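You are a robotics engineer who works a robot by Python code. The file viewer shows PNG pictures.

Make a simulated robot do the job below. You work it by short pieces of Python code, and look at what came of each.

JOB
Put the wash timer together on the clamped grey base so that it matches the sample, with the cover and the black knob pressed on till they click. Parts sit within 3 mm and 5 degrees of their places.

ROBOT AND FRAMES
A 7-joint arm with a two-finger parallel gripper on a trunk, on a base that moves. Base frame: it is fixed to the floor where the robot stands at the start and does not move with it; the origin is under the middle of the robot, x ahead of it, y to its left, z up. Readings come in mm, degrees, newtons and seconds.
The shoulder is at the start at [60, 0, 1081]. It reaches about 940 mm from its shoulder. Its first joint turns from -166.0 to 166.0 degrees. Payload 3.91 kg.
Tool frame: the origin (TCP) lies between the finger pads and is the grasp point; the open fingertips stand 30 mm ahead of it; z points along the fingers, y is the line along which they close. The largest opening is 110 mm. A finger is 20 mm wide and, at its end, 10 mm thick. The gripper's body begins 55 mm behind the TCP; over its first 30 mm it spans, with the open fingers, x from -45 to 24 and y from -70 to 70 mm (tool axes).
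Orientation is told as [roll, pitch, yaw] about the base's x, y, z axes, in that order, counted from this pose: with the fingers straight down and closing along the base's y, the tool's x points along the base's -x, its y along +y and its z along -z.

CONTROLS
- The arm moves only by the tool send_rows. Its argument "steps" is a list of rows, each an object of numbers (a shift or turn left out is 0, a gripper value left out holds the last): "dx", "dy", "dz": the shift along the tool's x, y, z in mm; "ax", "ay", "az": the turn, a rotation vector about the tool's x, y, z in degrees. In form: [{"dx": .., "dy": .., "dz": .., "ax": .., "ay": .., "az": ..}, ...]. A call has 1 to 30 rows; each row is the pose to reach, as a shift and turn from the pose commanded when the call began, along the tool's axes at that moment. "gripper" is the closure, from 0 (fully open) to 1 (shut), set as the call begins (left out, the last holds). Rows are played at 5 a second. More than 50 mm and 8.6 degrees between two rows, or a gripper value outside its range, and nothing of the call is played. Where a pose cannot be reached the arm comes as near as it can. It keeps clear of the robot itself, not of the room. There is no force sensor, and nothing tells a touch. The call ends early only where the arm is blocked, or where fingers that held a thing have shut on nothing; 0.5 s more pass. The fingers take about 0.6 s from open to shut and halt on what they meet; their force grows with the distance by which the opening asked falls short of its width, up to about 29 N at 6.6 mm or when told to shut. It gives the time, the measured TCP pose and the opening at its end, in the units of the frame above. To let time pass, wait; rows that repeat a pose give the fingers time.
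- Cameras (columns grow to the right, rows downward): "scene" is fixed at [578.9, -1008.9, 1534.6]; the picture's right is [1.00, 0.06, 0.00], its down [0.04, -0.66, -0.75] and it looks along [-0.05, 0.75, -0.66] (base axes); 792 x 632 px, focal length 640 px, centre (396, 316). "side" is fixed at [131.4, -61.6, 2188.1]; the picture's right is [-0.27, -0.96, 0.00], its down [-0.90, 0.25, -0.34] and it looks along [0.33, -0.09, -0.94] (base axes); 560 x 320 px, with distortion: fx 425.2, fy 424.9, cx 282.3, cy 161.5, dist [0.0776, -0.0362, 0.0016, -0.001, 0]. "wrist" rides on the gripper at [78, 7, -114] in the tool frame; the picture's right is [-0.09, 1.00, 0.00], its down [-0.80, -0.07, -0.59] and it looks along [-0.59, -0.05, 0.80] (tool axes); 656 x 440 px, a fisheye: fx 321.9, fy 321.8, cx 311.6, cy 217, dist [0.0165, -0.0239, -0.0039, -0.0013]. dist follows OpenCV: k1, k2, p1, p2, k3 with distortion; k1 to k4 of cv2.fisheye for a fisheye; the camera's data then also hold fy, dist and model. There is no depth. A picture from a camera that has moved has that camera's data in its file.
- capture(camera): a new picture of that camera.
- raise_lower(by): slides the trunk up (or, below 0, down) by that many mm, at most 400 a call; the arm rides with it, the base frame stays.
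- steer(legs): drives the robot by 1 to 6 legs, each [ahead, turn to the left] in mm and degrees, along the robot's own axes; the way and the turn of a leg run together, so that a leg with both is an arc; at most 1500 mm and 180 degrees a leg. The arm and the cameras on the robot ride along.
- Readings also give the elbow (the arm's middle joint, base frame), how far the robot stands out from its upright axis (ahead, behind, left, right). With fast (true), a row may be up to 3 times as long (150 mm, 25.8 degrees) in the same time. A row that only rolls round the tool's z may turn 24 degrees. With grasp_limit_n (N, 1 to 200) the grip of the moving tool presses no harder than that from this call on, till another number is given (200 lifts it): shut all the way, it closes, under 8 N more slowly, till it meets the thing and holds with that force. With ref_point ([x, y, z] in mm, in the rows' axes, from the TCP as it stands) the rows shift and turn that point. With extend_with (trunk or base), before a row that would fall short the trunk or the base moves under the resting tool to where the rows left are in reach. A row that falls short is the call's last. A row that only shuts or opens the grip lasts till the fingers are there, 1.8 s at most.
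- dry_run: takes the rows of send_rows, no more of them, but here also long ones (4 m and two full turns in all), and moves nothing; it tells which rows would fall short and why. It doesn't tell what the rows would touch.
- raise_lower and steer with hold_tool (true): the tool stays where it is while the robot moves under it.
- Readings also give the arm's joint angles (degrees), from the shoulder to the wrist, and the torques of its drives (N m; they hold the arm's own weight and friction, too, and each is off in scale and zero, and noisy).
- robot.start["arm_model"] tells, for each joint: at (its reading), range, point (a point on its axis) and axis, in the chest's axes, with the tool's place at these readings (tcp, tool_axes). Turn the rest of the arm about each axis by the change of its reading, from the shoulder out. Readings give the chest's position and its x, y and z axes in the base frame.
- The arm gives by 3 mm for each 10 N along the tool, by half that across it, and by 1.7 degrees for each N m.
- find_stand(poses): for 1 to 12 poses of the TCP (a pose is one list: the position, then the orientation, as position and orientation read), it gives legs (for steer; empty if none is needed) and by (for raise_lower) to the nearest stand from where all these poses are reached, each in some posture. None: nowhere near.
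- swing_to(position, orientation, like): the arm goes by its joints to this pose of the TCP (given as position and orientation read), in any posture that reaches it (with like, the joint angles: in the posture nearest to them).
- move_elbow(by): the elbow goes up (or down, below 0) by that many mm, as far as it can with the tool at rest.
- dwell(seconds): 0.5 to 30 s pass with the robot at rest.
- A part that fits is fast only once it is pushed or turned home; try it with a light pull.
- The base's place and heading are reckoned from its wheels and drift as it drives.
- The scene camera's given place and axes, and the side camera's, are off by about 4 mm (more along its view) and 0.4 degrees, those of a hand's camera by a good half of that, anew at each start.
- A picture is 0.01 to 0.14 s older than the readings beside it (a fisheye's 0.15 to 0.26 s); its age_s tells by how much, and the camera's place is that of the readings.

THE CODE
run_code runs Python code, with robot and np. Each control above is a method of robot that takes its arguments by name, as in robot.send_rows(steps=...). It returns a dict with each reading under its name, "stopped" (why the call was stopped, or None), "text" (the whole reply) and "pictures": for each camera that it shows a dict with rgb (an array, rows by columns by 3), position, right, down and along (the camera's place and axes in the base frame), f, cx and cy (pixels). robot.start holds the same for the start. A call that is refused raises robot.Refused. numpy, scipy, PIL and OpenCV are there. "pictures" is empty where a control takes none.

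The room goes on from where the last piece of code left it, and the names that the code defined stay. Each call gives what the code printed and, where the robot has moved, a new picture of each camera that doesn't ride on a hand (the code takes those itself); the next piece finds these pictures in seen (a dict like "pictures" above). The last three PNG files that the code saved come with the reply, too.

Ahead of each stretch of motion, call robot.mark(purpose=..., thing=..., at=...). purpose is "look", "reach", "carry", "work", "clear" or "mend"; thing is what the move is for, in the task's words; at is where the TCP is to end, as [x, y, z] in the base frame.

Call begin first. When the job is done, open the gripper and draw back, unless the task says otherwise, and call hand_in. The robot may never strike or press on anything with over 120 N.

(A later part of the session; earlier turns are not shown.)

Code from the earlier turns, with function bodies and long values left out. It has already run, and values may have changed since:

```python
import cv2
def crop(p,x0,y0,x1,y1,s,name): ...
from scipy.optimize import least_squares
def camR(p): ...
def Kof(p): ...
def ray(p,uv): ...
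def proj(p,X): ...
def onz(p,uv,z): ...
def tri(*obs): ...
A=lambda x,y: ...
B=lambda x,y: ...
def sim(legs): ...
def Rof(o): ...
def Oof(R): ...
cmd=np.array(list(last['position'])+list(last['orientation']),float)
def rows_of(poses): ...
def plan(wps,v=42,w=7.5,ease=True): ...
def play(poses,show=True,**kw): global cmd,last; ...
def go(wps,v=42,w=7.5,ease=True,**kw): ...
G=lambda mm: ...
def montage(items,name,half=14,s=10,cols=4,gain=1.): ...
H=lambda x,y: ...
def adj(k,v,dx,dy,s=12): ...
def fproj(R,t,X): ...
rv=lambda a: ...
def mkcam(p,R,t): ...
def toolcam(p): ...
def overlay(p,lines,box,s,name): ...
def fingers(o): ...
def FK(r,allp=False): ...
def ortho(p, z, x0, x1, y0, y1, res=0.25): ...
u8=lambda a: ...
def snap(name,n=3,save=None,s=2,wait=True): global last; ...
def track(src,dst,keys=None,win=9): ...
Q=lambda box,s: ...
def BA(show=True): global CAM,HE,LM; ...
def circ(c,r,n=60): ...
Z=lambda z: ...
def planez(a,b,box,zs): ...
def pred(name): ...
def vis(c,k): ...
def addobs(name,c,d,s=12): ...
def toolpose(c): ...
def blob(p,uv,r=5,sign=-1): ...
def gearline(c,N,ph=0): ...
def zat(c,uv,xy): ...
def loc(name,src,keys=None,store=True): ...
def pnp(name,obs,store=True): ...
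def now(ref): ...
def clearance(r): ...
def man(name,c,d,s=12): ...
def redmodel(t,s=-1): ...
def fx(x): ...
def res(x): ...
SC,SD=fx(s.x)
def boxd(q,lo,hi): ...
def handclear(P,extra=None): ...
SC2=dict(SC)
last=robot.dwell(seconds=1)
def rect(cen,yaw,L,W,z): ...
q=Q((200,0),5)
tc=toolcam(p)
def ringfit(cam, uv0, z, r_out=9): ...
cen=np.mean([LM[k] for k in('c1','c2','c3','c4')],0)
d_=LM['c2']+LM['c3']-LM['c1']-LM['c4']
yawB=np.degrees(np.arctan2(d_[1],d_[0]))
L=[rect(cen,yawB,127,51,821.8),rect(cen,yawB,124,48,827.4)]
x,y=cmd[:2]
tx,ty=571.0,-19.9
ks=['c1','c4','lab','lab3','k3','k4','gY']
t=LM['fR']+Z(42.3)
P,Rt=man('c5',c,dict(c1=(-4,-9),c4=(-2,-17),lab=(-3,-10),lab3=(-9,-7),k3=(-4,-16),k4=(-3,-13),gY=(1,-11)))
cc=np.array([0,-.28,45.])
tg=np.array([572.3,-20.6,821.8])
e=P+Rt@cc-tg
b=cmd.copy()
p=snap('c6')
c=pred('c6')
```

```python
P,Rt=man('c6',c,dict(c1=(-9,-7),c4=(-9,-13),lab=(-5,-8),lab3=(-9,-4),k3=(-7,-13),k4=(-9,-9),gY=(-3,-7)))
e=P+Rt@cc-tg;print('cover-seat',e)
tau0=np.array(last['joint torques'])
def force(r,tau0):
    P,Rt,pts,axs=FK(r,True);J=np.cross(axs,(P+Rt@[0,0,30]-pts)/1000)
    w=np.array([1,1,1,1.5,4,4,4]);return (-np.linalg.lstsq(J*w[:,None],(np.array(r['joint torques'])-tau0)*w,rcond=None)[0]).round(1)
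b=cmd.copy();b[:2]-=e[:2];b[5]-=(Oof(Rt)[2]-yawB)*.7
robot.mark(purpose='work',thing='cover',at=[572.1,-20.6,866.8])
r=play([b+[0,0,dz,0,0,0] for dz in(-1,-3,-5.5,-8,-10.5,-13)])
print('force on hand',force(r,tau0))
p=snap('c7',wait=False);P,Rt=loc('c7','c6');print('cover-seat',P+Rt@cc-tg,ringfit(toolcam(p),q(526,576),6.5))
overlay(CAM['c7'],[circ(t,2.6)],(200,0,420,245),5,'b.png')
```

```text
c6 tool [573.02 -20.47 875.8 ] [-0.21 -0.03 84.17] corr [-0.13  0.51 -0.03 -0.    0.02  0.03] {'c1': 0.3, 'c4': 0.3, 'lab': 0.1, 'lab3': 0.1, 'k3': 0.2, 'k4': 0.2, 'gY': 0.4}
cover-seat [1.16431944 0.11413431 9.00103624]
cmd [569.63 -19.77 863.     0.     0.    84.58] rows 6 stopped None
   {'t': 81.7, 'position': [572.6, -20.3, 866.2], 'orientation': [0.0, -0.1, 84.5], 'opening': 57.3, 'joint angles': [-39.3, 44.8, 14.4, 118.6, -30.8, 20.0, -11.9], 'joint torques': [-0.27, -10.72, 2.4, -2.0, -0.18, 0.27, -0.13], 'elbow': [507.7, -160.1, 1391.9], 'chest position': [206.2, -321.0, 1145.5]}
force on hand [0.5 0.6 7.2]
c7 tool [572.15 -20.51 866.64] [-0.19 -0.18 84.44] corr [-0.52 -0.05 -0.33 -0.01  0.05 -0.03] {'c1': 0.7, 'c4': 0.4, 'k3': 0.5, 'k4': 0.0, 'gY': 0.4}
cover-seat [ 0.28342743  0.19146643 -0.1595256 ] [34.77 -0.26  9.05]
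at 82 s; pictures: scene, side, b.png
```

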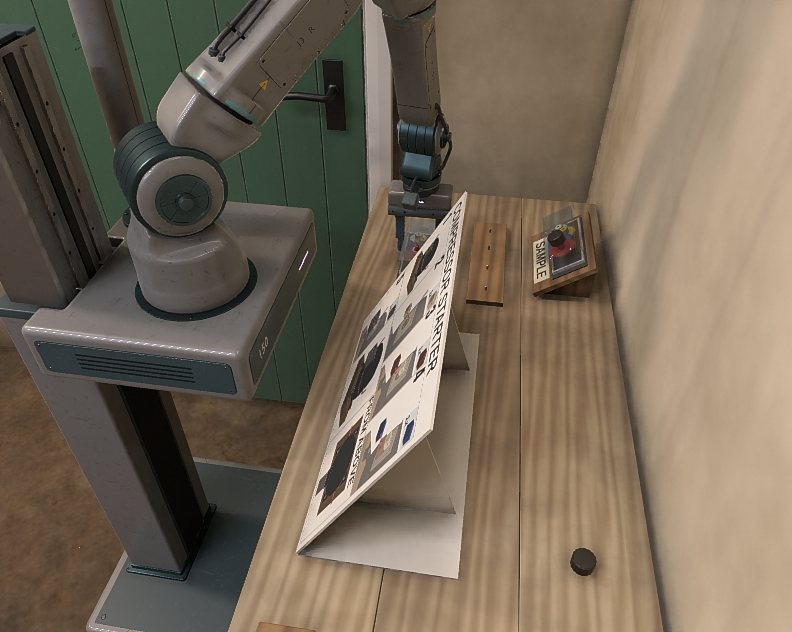

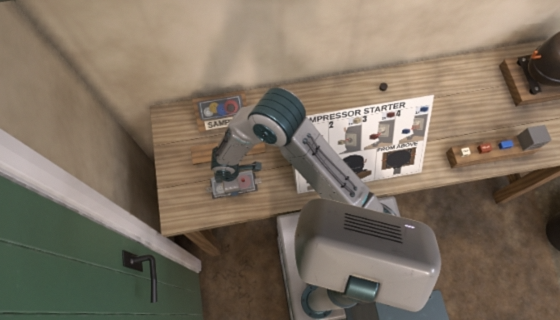

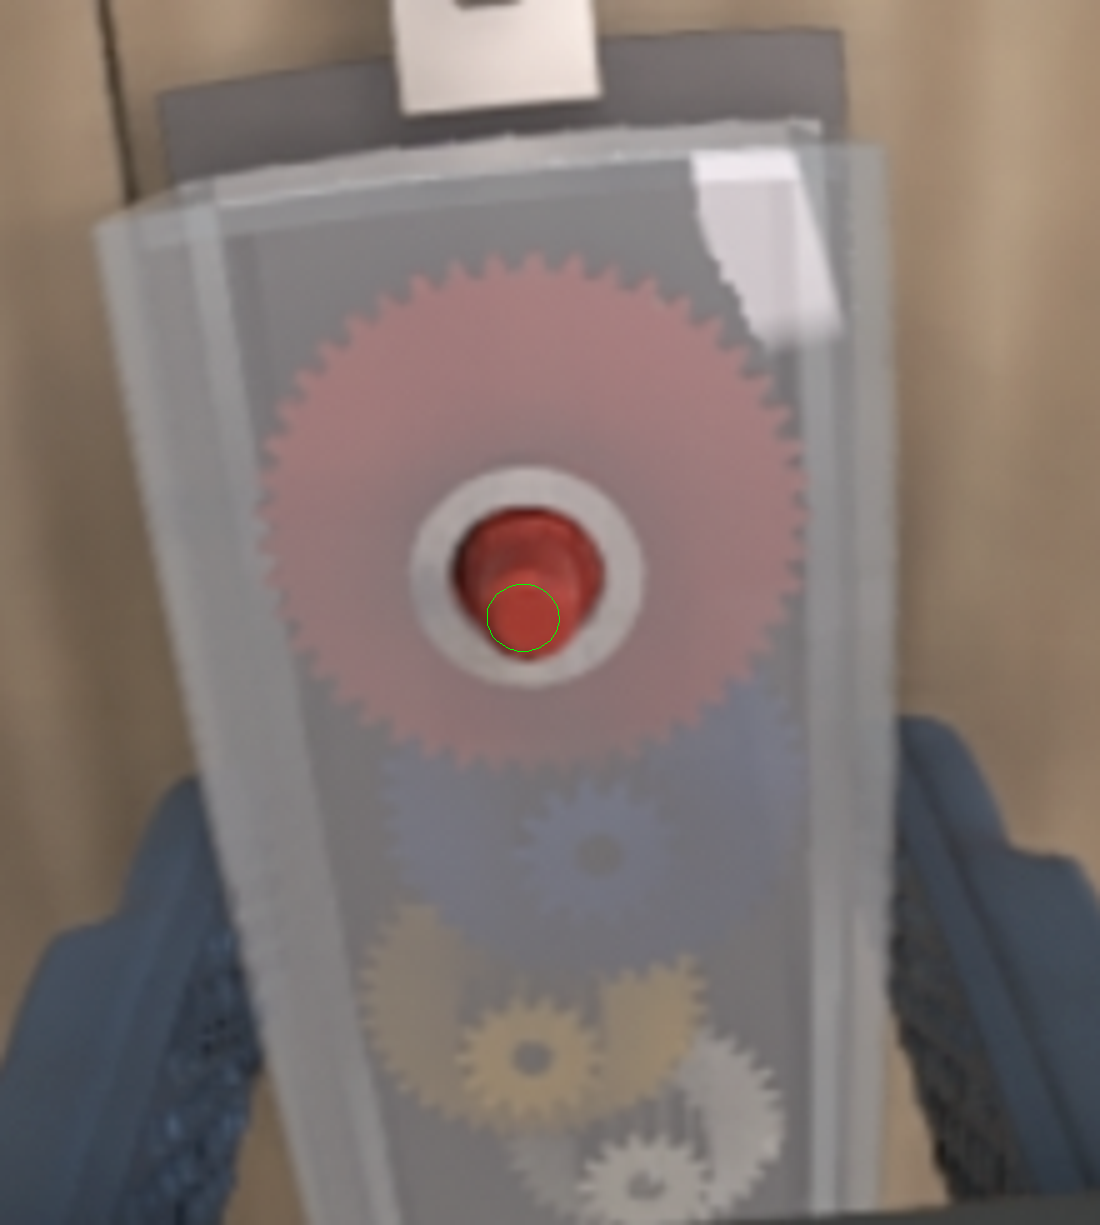

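```python
b=cmd.copy()
r=play([b+[0,0,dz,0,0,0] for dz in(-2.5,-5,-7)])
print('force on hand',force(r,tau0))
p=snap('c8',wait=False);P,Rt=loc('c8','c7');print('cover-seat',P+Rt@cc-tg,ringfit(toolcam(p),q(526,576),6.5))
overlay(CAM['c8'],[circ(t,2.6)],(200,0,420,245),5,'b.png')
```

```text
cmd [569.63 -19.77 856.     0.     0.    84.58] rows 3 stopped None
   {'t': 82.5, 'position': [572.6, -20.3, 866.1], 'orientation': [0.0, -0.1, 84.5], 'opening': 57.3, 'joint angles': [-39.4, 44.9, 14.3, 118.5, -30.8, 20.0, -11.8], 'joint torques': [-2.44, -4.69, 1.61, 0.88, -0.13, -0.35, 0.05], 'elbow': [510.4, -154.8, 1387.8], 'chest position': [205.9, -321.0, 1145.6]}
force on hand [ 2.1 -1.7 23.2]
c8 tool [572.06 -20.64 866.78] [-0.26 -0.2  84.42] corr [-0.62 -0.14 -0.11 -0.01  0.06 -0.08] {'c1': 0.9, 'c4': 0.5, 'k3': 0.7, 'k4': 0.3, 'gY': 0.4}
cover-seat [ 0.2563067   0.06637642 -0.0189079 ] [34.78 -0.25  9.04]
at 83 s; pictures: scene, side, b.png
```

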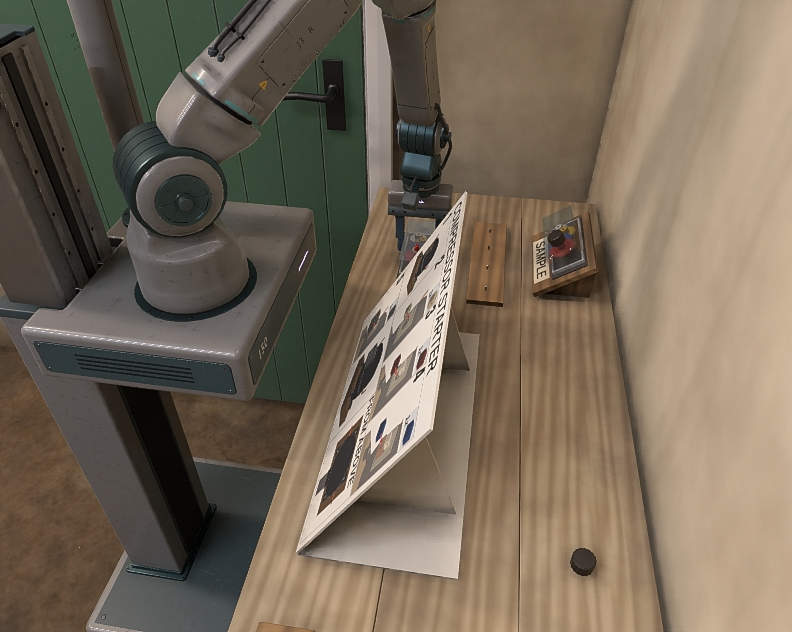

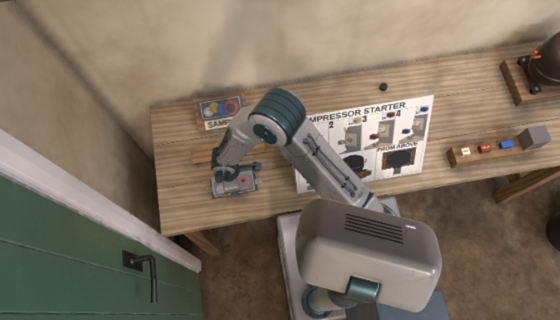

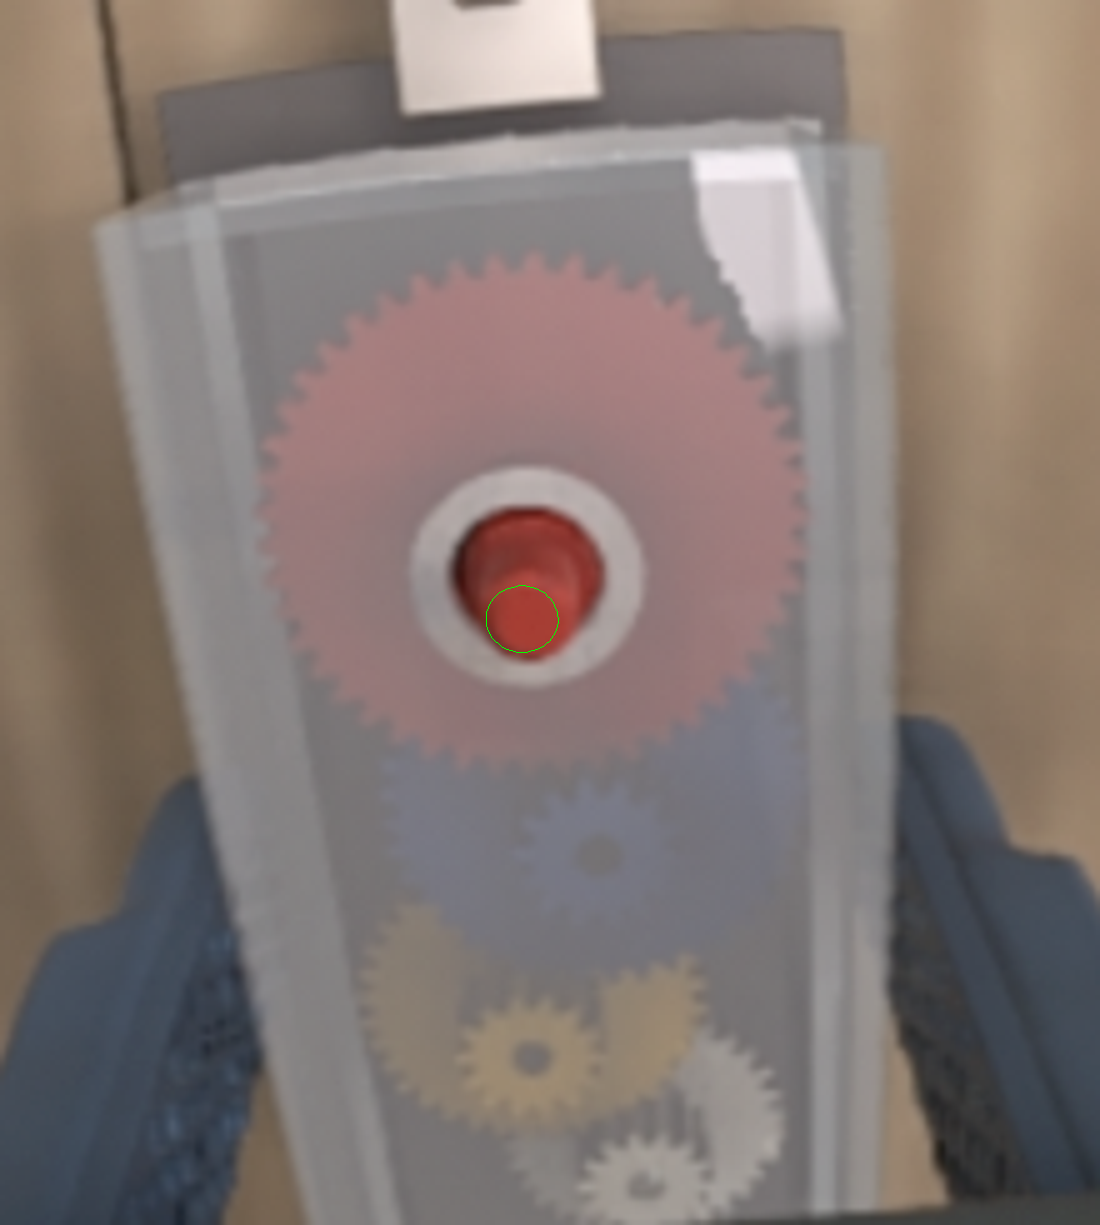

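```python
b=cmd.copy();b[2]=0;b[0]+=.3
r=play([b+[0,0,z,0,0,0] for z in(861,866,869,870.2)])
print('force on hand',force(r,tau0))
p=snap('c9',wait=False);P,Rt=loc('c9','c7');print('cover-seat',P+Rt@cc-tg,ringfit(toolcam(p),q(526,576),6.5))
overlay(CAM['c9'],[circ(t,2.6)],(200,0,420,245),5,'b.png')
```

```text
cmd [569.93 -19.77 870.2    0.     0.    84.58] rows 4 stopped None
   {'t': 83.4, 'position': [572.6, -20.3, 866.1], 'orientation': [0.0, -0.1, 84.5], 'opening': 57.3, 'joint angles': [-39.3, 44.6, 14.3, 118.9, -30.8, 19.8, -11.8], 'joint torques': [0.9, -16.38, 2.26, -3.15, -0.17, 0.54, -0.04], 'elbow': [505.8, -159.5, 1389.6], 'chest position': [207.0, -320.3, 1144.5]}
force on hand [ 0.   2.4 -6.1]
c9 tool [572.17 -20.4  866.44] [-0.28 -0.2  84.49] corr [-0.45  0.08 -0.46 -0.01  0.04 -0.  ] {'c1': 0.5, 'c4': 0.7, 'k3': 0.4, 'k4': 0.3, 'gY': 0.4}
cover-seat [ 0.38730469  0.30370399 -0.36224801] [34.75 -0.26  9.05]
at 83 s; pictures: scene, side, b.png
```

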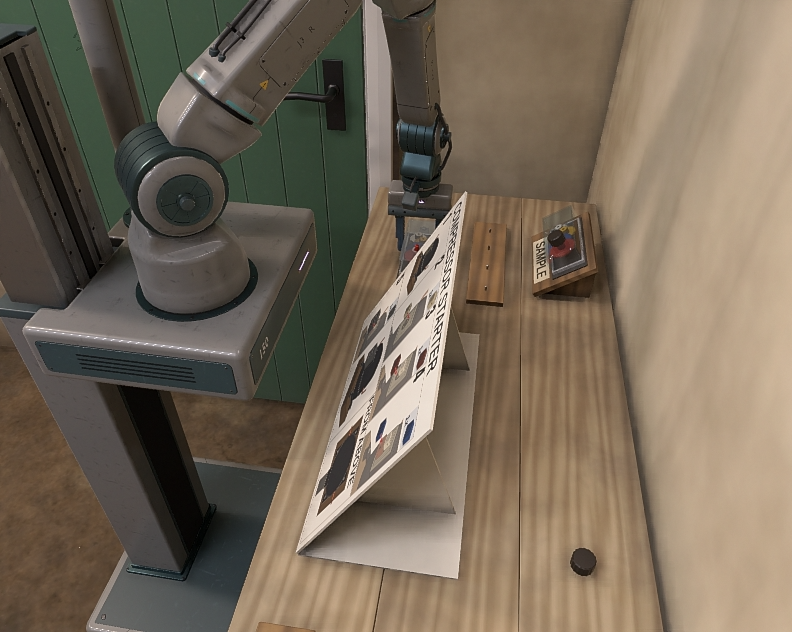

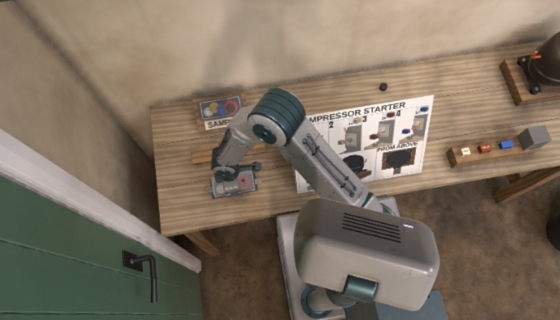

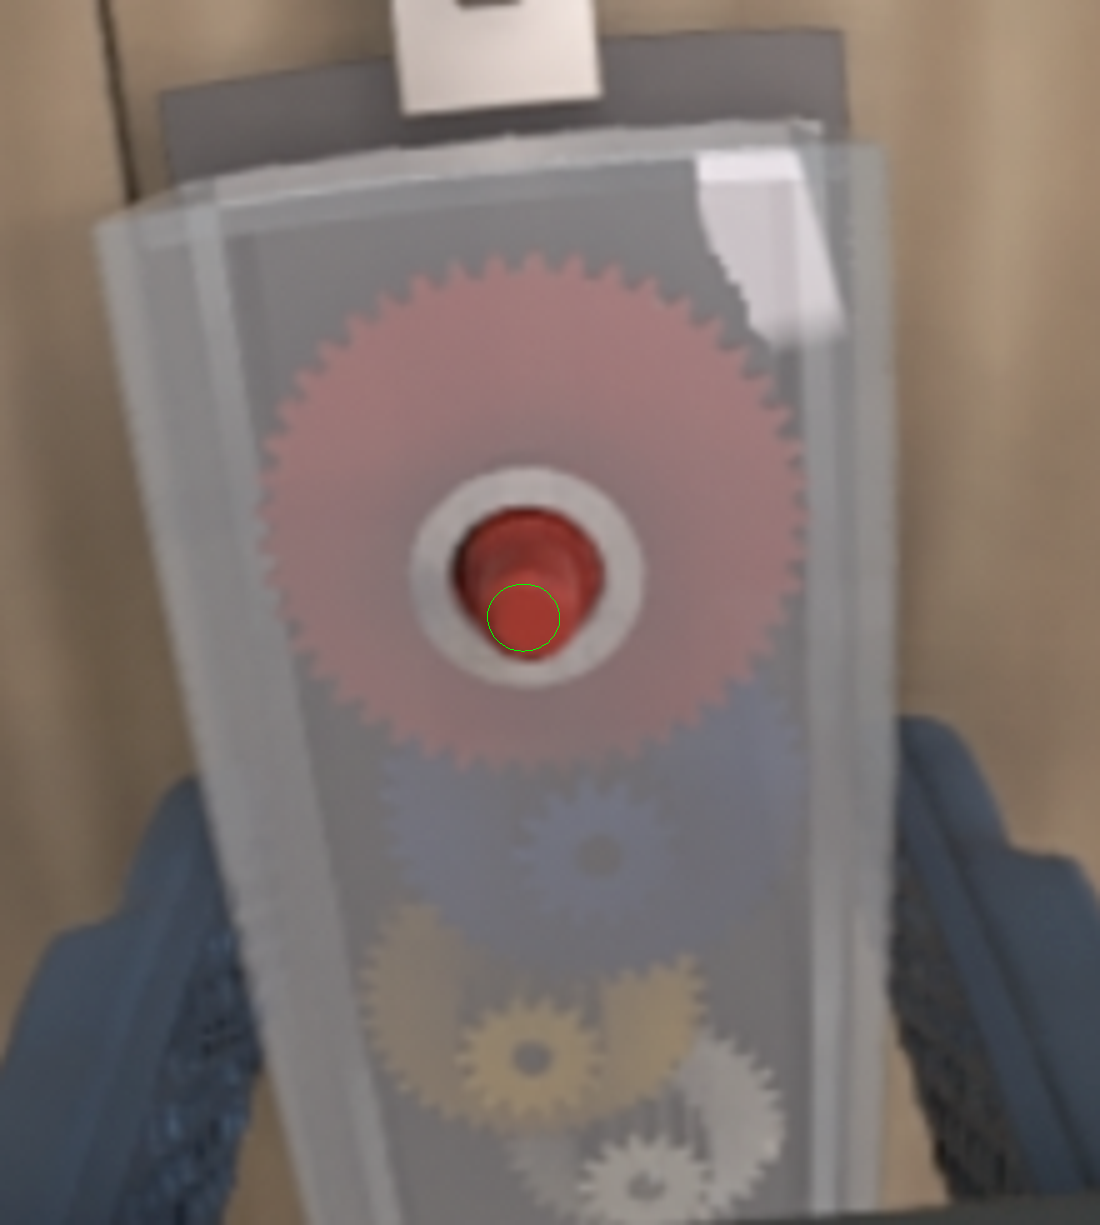

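```python
def vplane(c,uvs):
    return [ (ray(c,u)[0][:2],ray(c,u)[1][:2]/np.linalg.norm(ray(c,u)[1][:2])) for u in uvs]
for (o1,d1) in vplane(SC,[(590,190),(631,2)]):
    for (o2,d2) in vplane(SD,[(35,25),(140,145)]):
        a=np.linalg.solve(np.c_[d1,-d2],o2-o1);print('room corner',(o1+a[0]*d1).round())
u=np.array([np.cos(np.radians(84.2)),np.sin(np.radians(84.2)),0]);n=np.array([u[1],-u[0],0])
kn=np.array([776.7,-627.3,836])
out=[]
for dd in range(70,150,2):
    ss,zz=np.meshgrid(np.arange(220,400,1.),np.arange(835,890,1.));X=kn*[1,1,0]+dd*n+ss.reshape(-1,1)*u+zz.reshape(-1,1)*[0,0,1];I=[]
    for v in('c2','c3'):
        uv=proj(CAM[v],X).reshape(*ss.shape,2).astype(np.float32);a=cv2.remap(CAM[v]['rgbf'].mean(2).astype(np.float32),uv[...,0],uv[...,1],cv2.INTER_LINEAR);I.append((cv2.GaussianBlur(a,(0,0),1.5)-cv2.GaussianBlur(a,(0,0),7))[8:-8,8:-8].ravel())
    out.append((round(np.corrcoef(*I)[0,1],2),dd))
print(sorted(out)[-4:])
print('table back edge from knob',[(onz(CAM['c2'],H(*uv),818.7)-kn)@n for uv in[(160,30),(218,250),(300,450)]])
s3=robot.capture(camera='scene')['pictures']['scene'];SC2['rgb']=s3['rgb']
overlay(SC2,[circ(kn,14),circ([*kn[:2],818.7],14)],(553,532,613,592),12,'a.png')
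```

```text
room corner [969. 334.]
room corner [967. 329.]
room corner [965. 332.]
room corner [963. 327.]
[(np.float64(-0.0), 96), (np.float64(0.02), 102), (np.float64(0.03), 98), (np.float64(0.03), 100)]
table back edge from knob [np.float64(88.48194025683583), np.float64(88.71462985050933), np.float64(88.77217308438652)]
at 83 s; pictures: a.png
```

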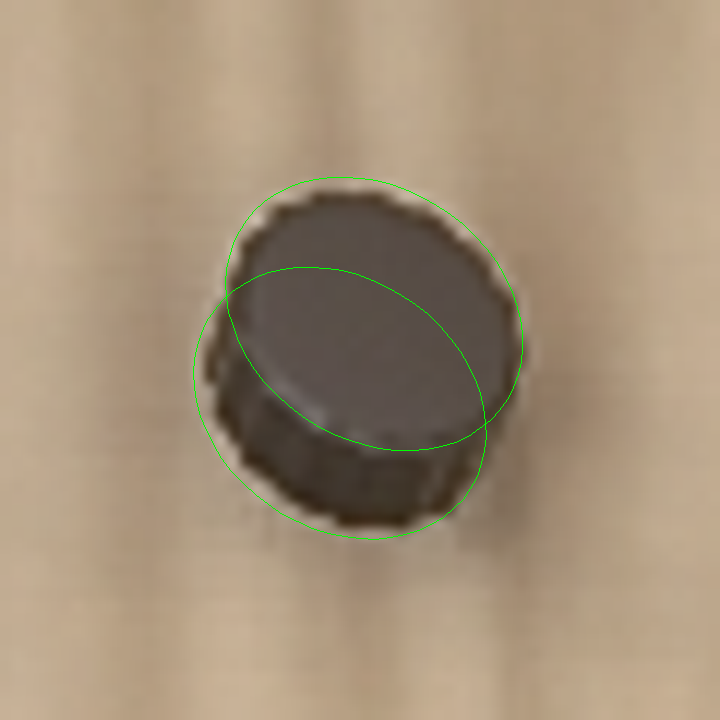

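```python
robot.mark(purpose='clear',thing='cover',at=[572,-20,905])
r=play([cmd],gripper=G(72))
x,y=cmd[:2]
P=plan([[x,y,905,0,0,84.5],[655,-50,972,0,0,84.4],[738,-130,988,0,0,84.3],[764,-280,965,0,0,84.2],[764,-480,945,0,0,84.2],[770,-595,912,0,0,84.2],[775,-624,886,0,0,84.2]],v=40)
print(handclear(P),len(P),'wall',89-((P[:,:3]-kn)@n).max(),robot.dry_run(steps=rows_of(P))['text'])
assert handclear(P).min()>35
robot.mark(purpose='reach',thing='black knob',at=[777,-627,853])
r=play(P);print(clearance(r))
p=snap('k1',save='c.png');c=pred('k1');CAM['k1']=c
overlay(c,[circ(kn-Z(1),13),circ([*kn[:2],818.7],13)],(255,95,375,215),8,'b.png')
```

```text
cmd [569.93 -19.77 870.2    0.     0.    84.58] rows 1 stopped None
   {'t': 84.1, 'position': [572.0, -22.2, 869.0], 'orientation': [-0.1, -0.1, 84.5], 'opening': 72.5, 'joint angles': [-39.1, 44.2, 14.5, 119.1, -30.7, 20.1, -11.9], 'joint torques': [-0.71, -13.7, 2.65, -3.14, -0.08, 0.14, 0.08], 'elbow': [505.6, -161.5, 1390.9], 'chest position': [206.7, -320.7, 1145.0]}
[50. 49. 70.] 21 wall 91.0247829857127 every row is in reach
cmd [ 775.  -624.   886.     0.     0.    84.2] rows 21 stopped None
   {'t': 88.9, 'position': [776.0, -627.7, 884.9], 'orientation': [0.1, -0.2, 83.9], 'opening': 72.5, 'joint angles': [38.5, 57.5, 22.1, 84.0, -27.0, 44.0, -96.3], 'joint torques': [-1.3, -17.65, 3.99, -5.69, -0.15, -0.06, 0.12], 'elbow': [518.8, -555.7, 1321.9], 'chest position': [209.1, -319.4, 1146.2]}
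{'forearm': np.float64(135.0), 'upper': np.float64(241.0), 'hand': np.float64(182.0)}
   settled [776.3, -627.4, 885.1] [0.0, -0.2, 83.9] 72.5 [-0.49, -17.67, 4.64, -5.86, -0.11, 0.05, 0.09]
at 89 s; pictures: scene, side, c.png, b.png
```

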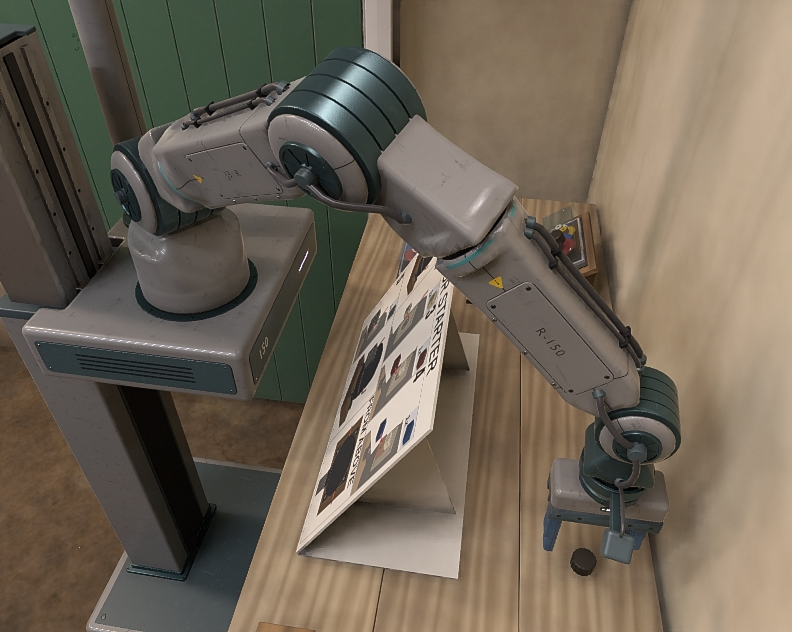

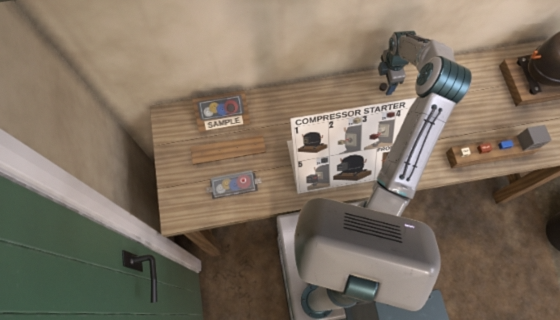

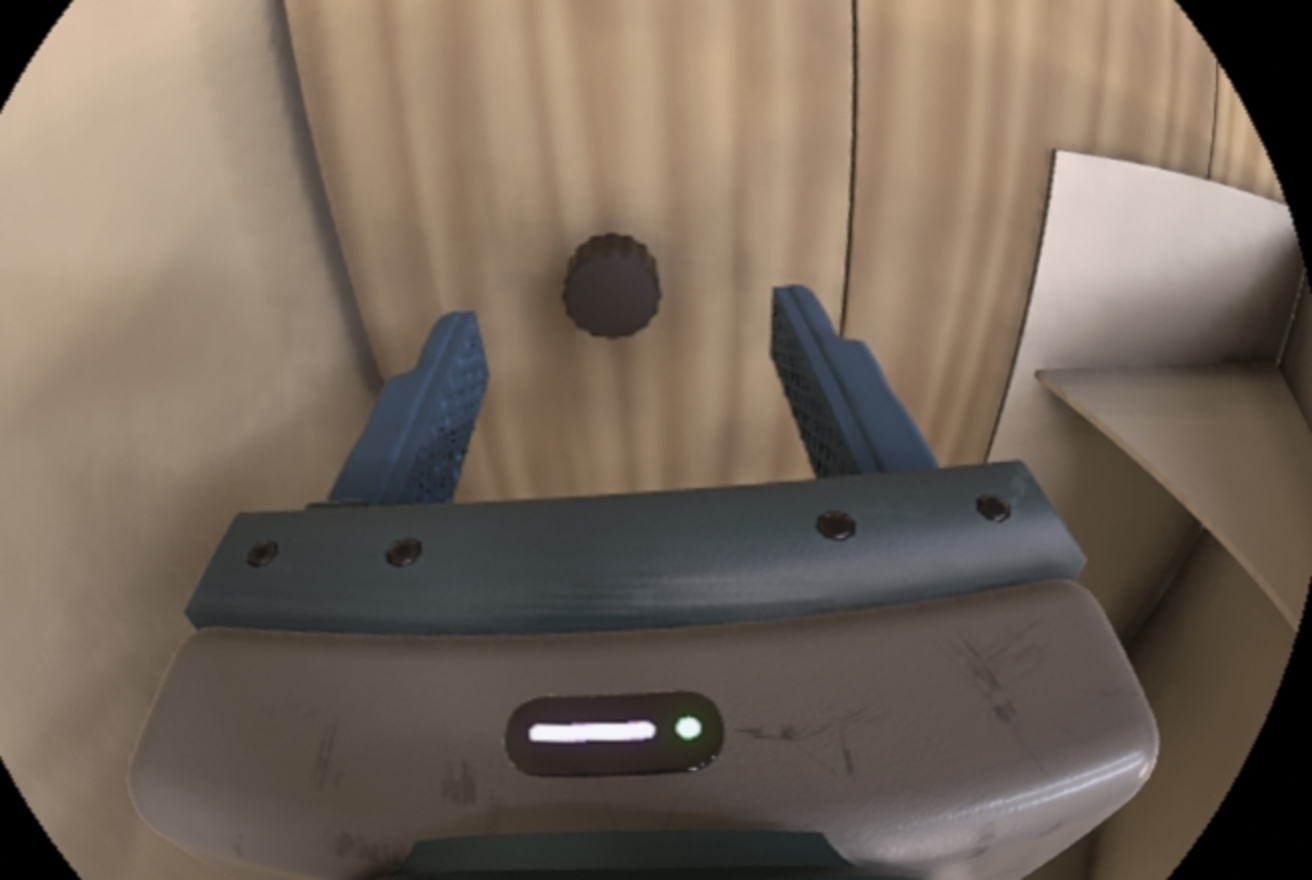

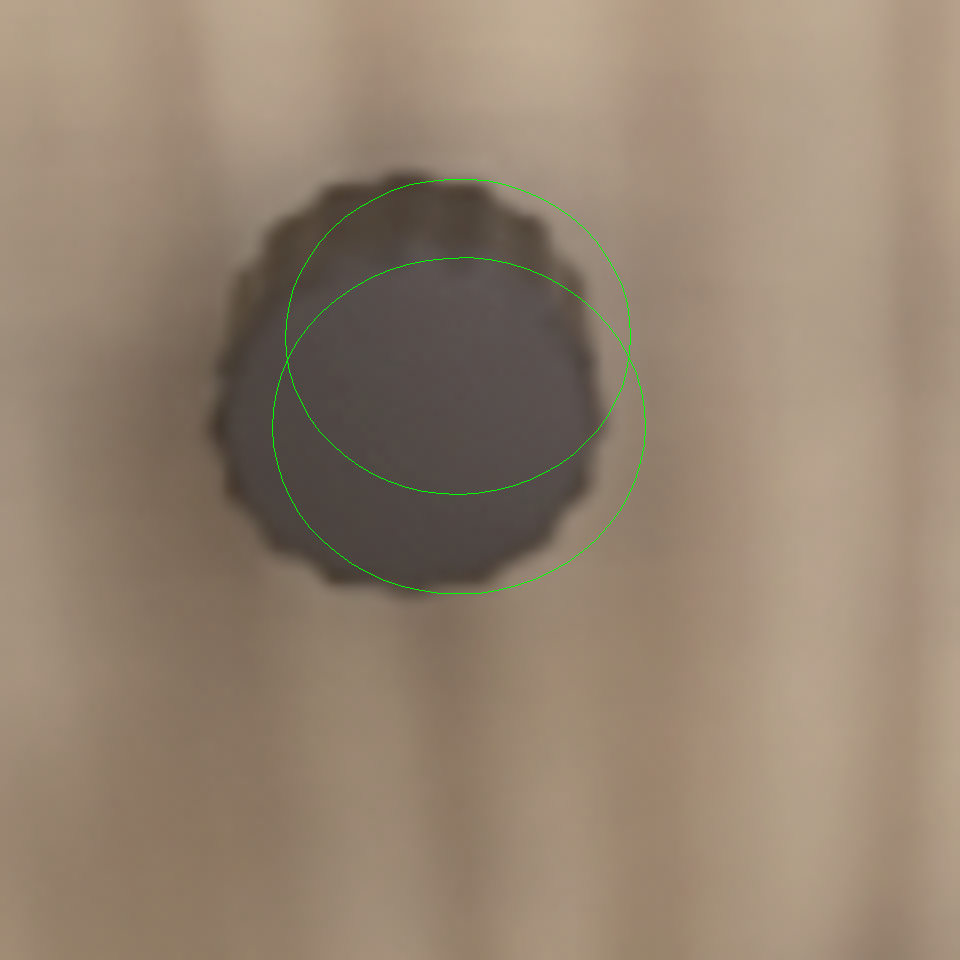

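```python
q8=Q((255,95),8)
k0=onz(c,q8(408,426),835);print(k0,last['chest position'],last['robot x, y, heading'])
P,Rt=toolpose(c);e=k0[:2]-(P+Rt@[0,-.1,25])[:2];print(e)
r=go([[cmd[0]+e[0],cmd[1]+e[1]-.3,872,0,0,84.2],[cmd[0]+e[0],cmd[1]+e[1]-.3,853.5,0,0,84.2]],v=14,gripper=G(44))
print(clearance(r))
p2=snap('k2',wait=False);CAM['k2']=pred('k2')
u0=proj(CAM['k2'],k0)[0].astype(int);dark=p2['rgbf'][u0[1]-12:u0[1]+12,u0[0]-15:u0[0]+15].mean(2).max();print('knob between pads',dark)
assert dark<85
r=play([cmd],gripper=1)
p=snap('k3',wait=False);CAM['k3']=pred('k3')
for v,f in(('k2','a.png'),('k3','b.png')): overlay(CAM[v],[circ(k0,13.3),circ([*k0[:2],818.7],13.3)],(255,110,375,230),8,f)
```

```text
[ 780.10903258 -628.35715531  835.        ] [209.2, -319.4, 1146.2] [211.6, -321.0, -6.2]
[ 3.6716823  -1.00977372]
cmd [ 778.67 -625.31  853.5     0.      0.     84.2 ] rows 4 stopped None
   {'t': 90.4, 'position': [780.4, -626.8, 854.3], 'orientation': [0.1, -0.2, 83.9], 'opening': 44.5, 'joint angles': [37.4, 61.1, 21.0, 82.1, -27.7, 42.1, -95.7], 'joint torques': [-0.97, -17.42, 4.14, -5.46, -0.18, -0.02, 0.1], 'elbow': [526.7, -559.0, 1298.0], 'chest position': [209.2, -319.5, 1146.2]}
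{'forearm': np.float64(122.0), 'upper': np.float64(220.0), 'hand': np.float64(188.0)}
knob between pads 43.555555555555564
cmd [ 778.67 -625.31  853.5     0.      0.     84.2 ] rows 1 stopped None
   {'t': 91.0, 'position': [780.2, -626.6, 853.8], 'orientation': [0.1, -0.2, 83.9], 'opening': 27.2, 'joint angles': [37.4, 61.2, 21.0, 82.1, -27.8, 42.0, -95.7], 'joint torques': [-0.39, -17.67, 4.49, -5.94, -0.13, 0.01, 0.08], 'elbow': [532.7, -558.3, 1294.2], 'chest position': [209.2, -319.4, 1146.2]}
at 91 s; pictures: scene, side, a.png, b.png
```

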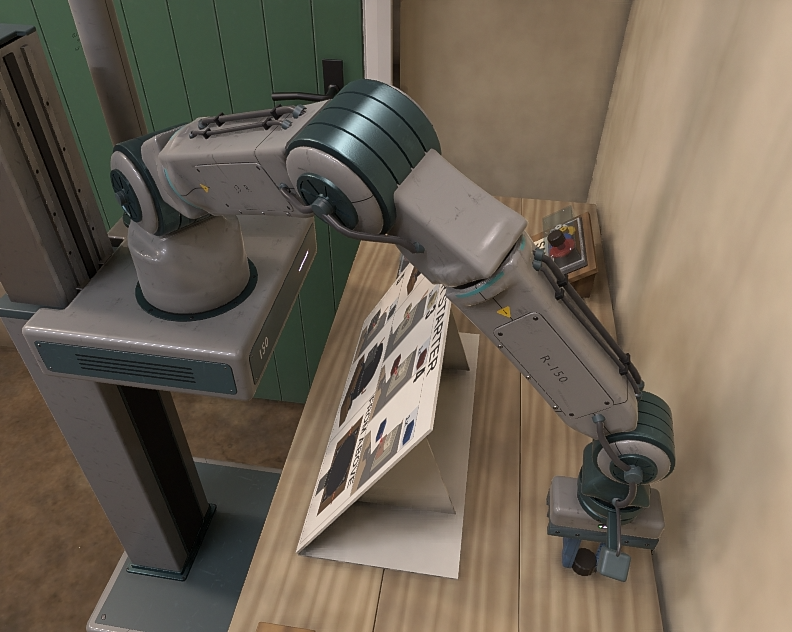

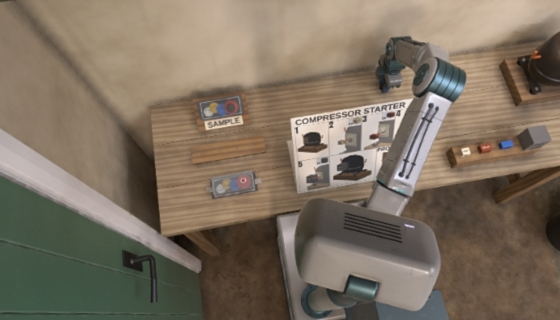

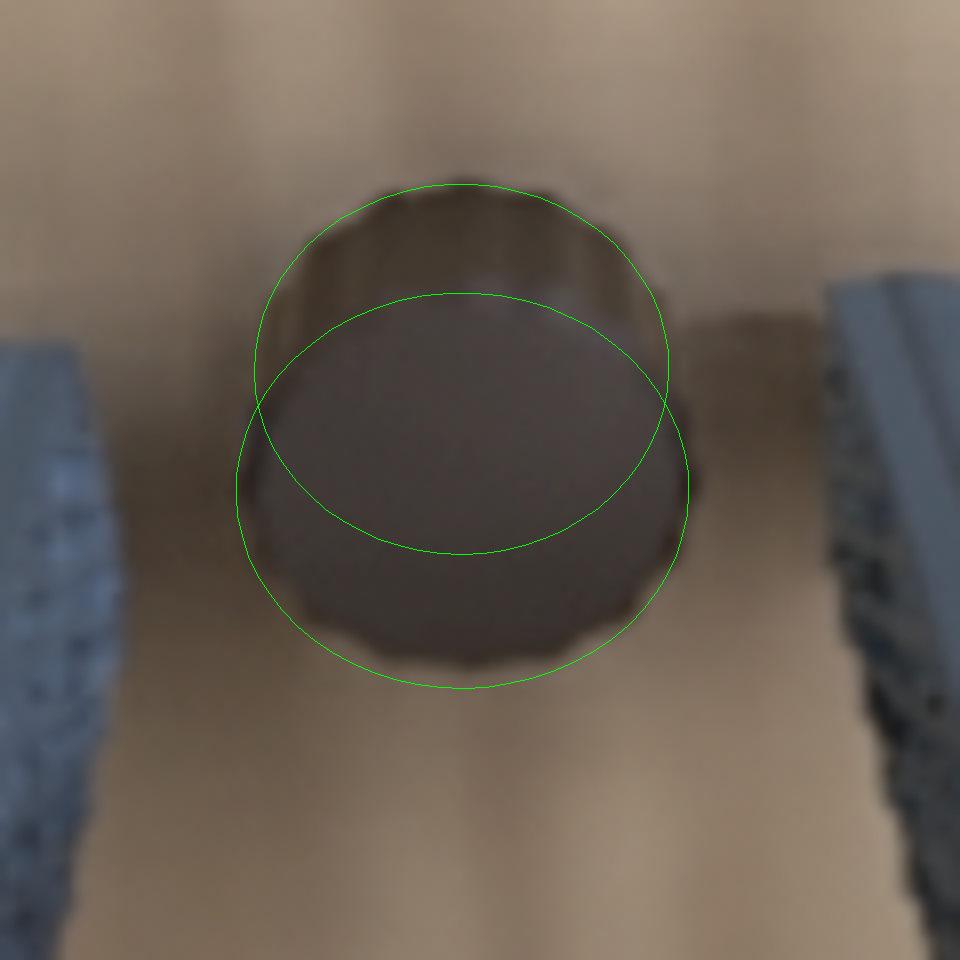

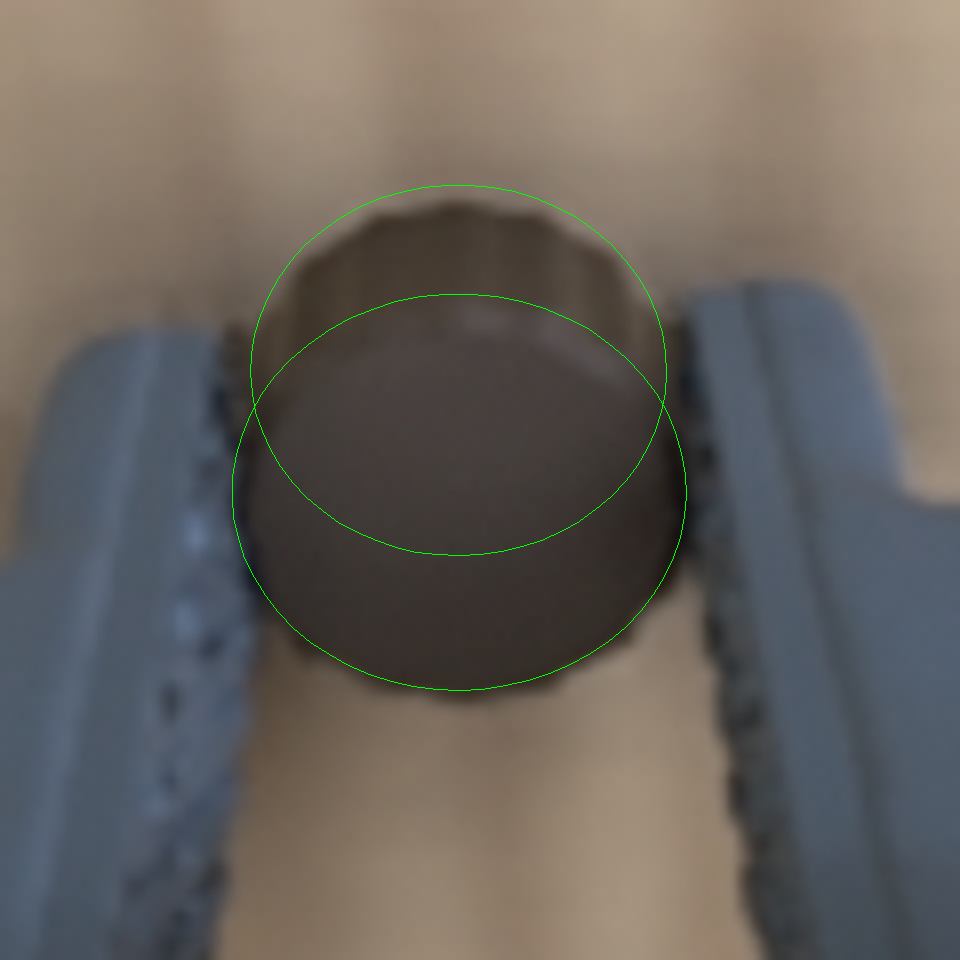

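```python
q3=Q((255,110),8)
kb3=[q3(*u_) for u_ in[(458,202),(375,216),(541,215),(305,258),(612,255)]];kt3=[q3(*u_) for u_ in[(465,701),(378,691),(552,690),(303,656),(632,643)]]
kb1=[q8(*u_) for u_ in[(405,172),(333,184),(480,184),(270,230),(541,222)]];kt1=[q8(*u_) for u_ in[(208,428),(606,428),(408,600),(334,588),(485,583),(270,552),(548,546),(228,495),(590,490)]]
tc=toolcam(p)
def ribres(cx,cy,zt,zb,r_,ph,kt,kb):
    o=[]
    for z,U in((zt,kt),(zb,kb)):
        a=ph+np.arange(16)*np.pi/8;uv=proj(tc,np.c_[cx+r_*np.cos(a),cy+r_*np.sin(a),np.full(16,z)])
        for u_ in U: d=uv-u_;o+=list(d[np.argmin((d**2).sum(1))])
    return np.array(o)
for rr in(13.7,14,14.3):
    s=least_squares(lambda x:np.r_[ribres(x[0],x[1],x[2],x[3],rr,x[4],kt3,kb3),ribres(x[5],x[6],x[2]+31.3,x[3]+31.3,rr,x[7],kt1,kb1)],[0,0,19,35,.03,1,-3.6,.03]);print(rr,s.x.round(2),np.sqrt(np.mean(s.fun**2)).round(3))
print('table',planez('k1','k3',(700,840,-700,-655),np.arange(810,825,.2)),toolpose(CAM['k3'])[0])
x,y=cmd[:2];tx,ty=567.6,-53.8
P=plan([[x,y,878,0,0,84.2],[770,-590,925,0,0,84.2],[764,-470,955,0,0,84.2],[764,-280,972,0,0,84.2],[740,-140,988,0,0,84.3],[665,-70,975,0,0,84.4],[590,-55,945,0,0,84.4],[tx,ty,924,0,0,84.4]],v=40)
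P=np.vstack([P]+[[tx,ty,z,0,0,84.4] for z in(916,911)])
print(handclear(P),len(P),'wall',89-((P[:,:3]-kn)@n).max(),robot.dry_run(steps=rows_of(P))['text'])
assert handclear(P).min()>35
robot.mark(purpose='carry',thing='black knob',at=[569,-55,896])
r=play(P)
p=snap('k4',save='c.png');c=pred('k4')
ks=['c1','c4','lab','lab2','k3','k4','gY']
montage([(p,proj(c,LM[k])[0],k) for k in ks],'a.png',half=10,s=12,cols=5)
overlay(toolcam(p),[circ([s.x[0],s.x[1],z],14) for z in s.x[2:4]],(255,110,375,230),8,'b.png')
```

```text
13.7 [ 2.33 -0.04 18.07 32.35  0.07  1.38 -3.86  0.08] 0.307
14 [ 0.56 -0.18 21.26 35.87  0.07 -0.08 -4.05  0.08] 0.304
14.3 [-1.2  -0.31 24.45 39.4   0.07 -1.53 -4.23  0.08] 0.307
table (np.float64(822.6), np.float64(0.719)) [ 780.08411166 -625.87183431  853.68732757]
[49. 43. 69.] 23 wall 87.23953621352017 every row is in reach
cmd [567.6 -53.8 911.    0.    0.   84.4] rows 23 stopped None
   {'t': 96.1, 'position': [569.1, -56.8, 910.3], 'orientation': [-0.2, -0.2, 84.5], 'opening': 27.2, 'joint angles': [-33.0, 36.9, 17.9, 124.9, -29.6, 22.0, -15.5], 'joint torques': [0.13, -12.29, 2.72, -3.15, -0.16, -0.03, 0.03], 'elbow': [491.1, -198.0, 1427.2], 'chest position': [209.1, -319.1, 1146.3]}
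   settled [569.2, -56.8, 910.1] [-0.2, -0.2, 84.5] 27.2 [-0.33, -12.29, 2.74, -3.88, -0.12, 0.08, 0.04]
at 97 s; pictures: scene, side, c.png, a.png, b.png
```

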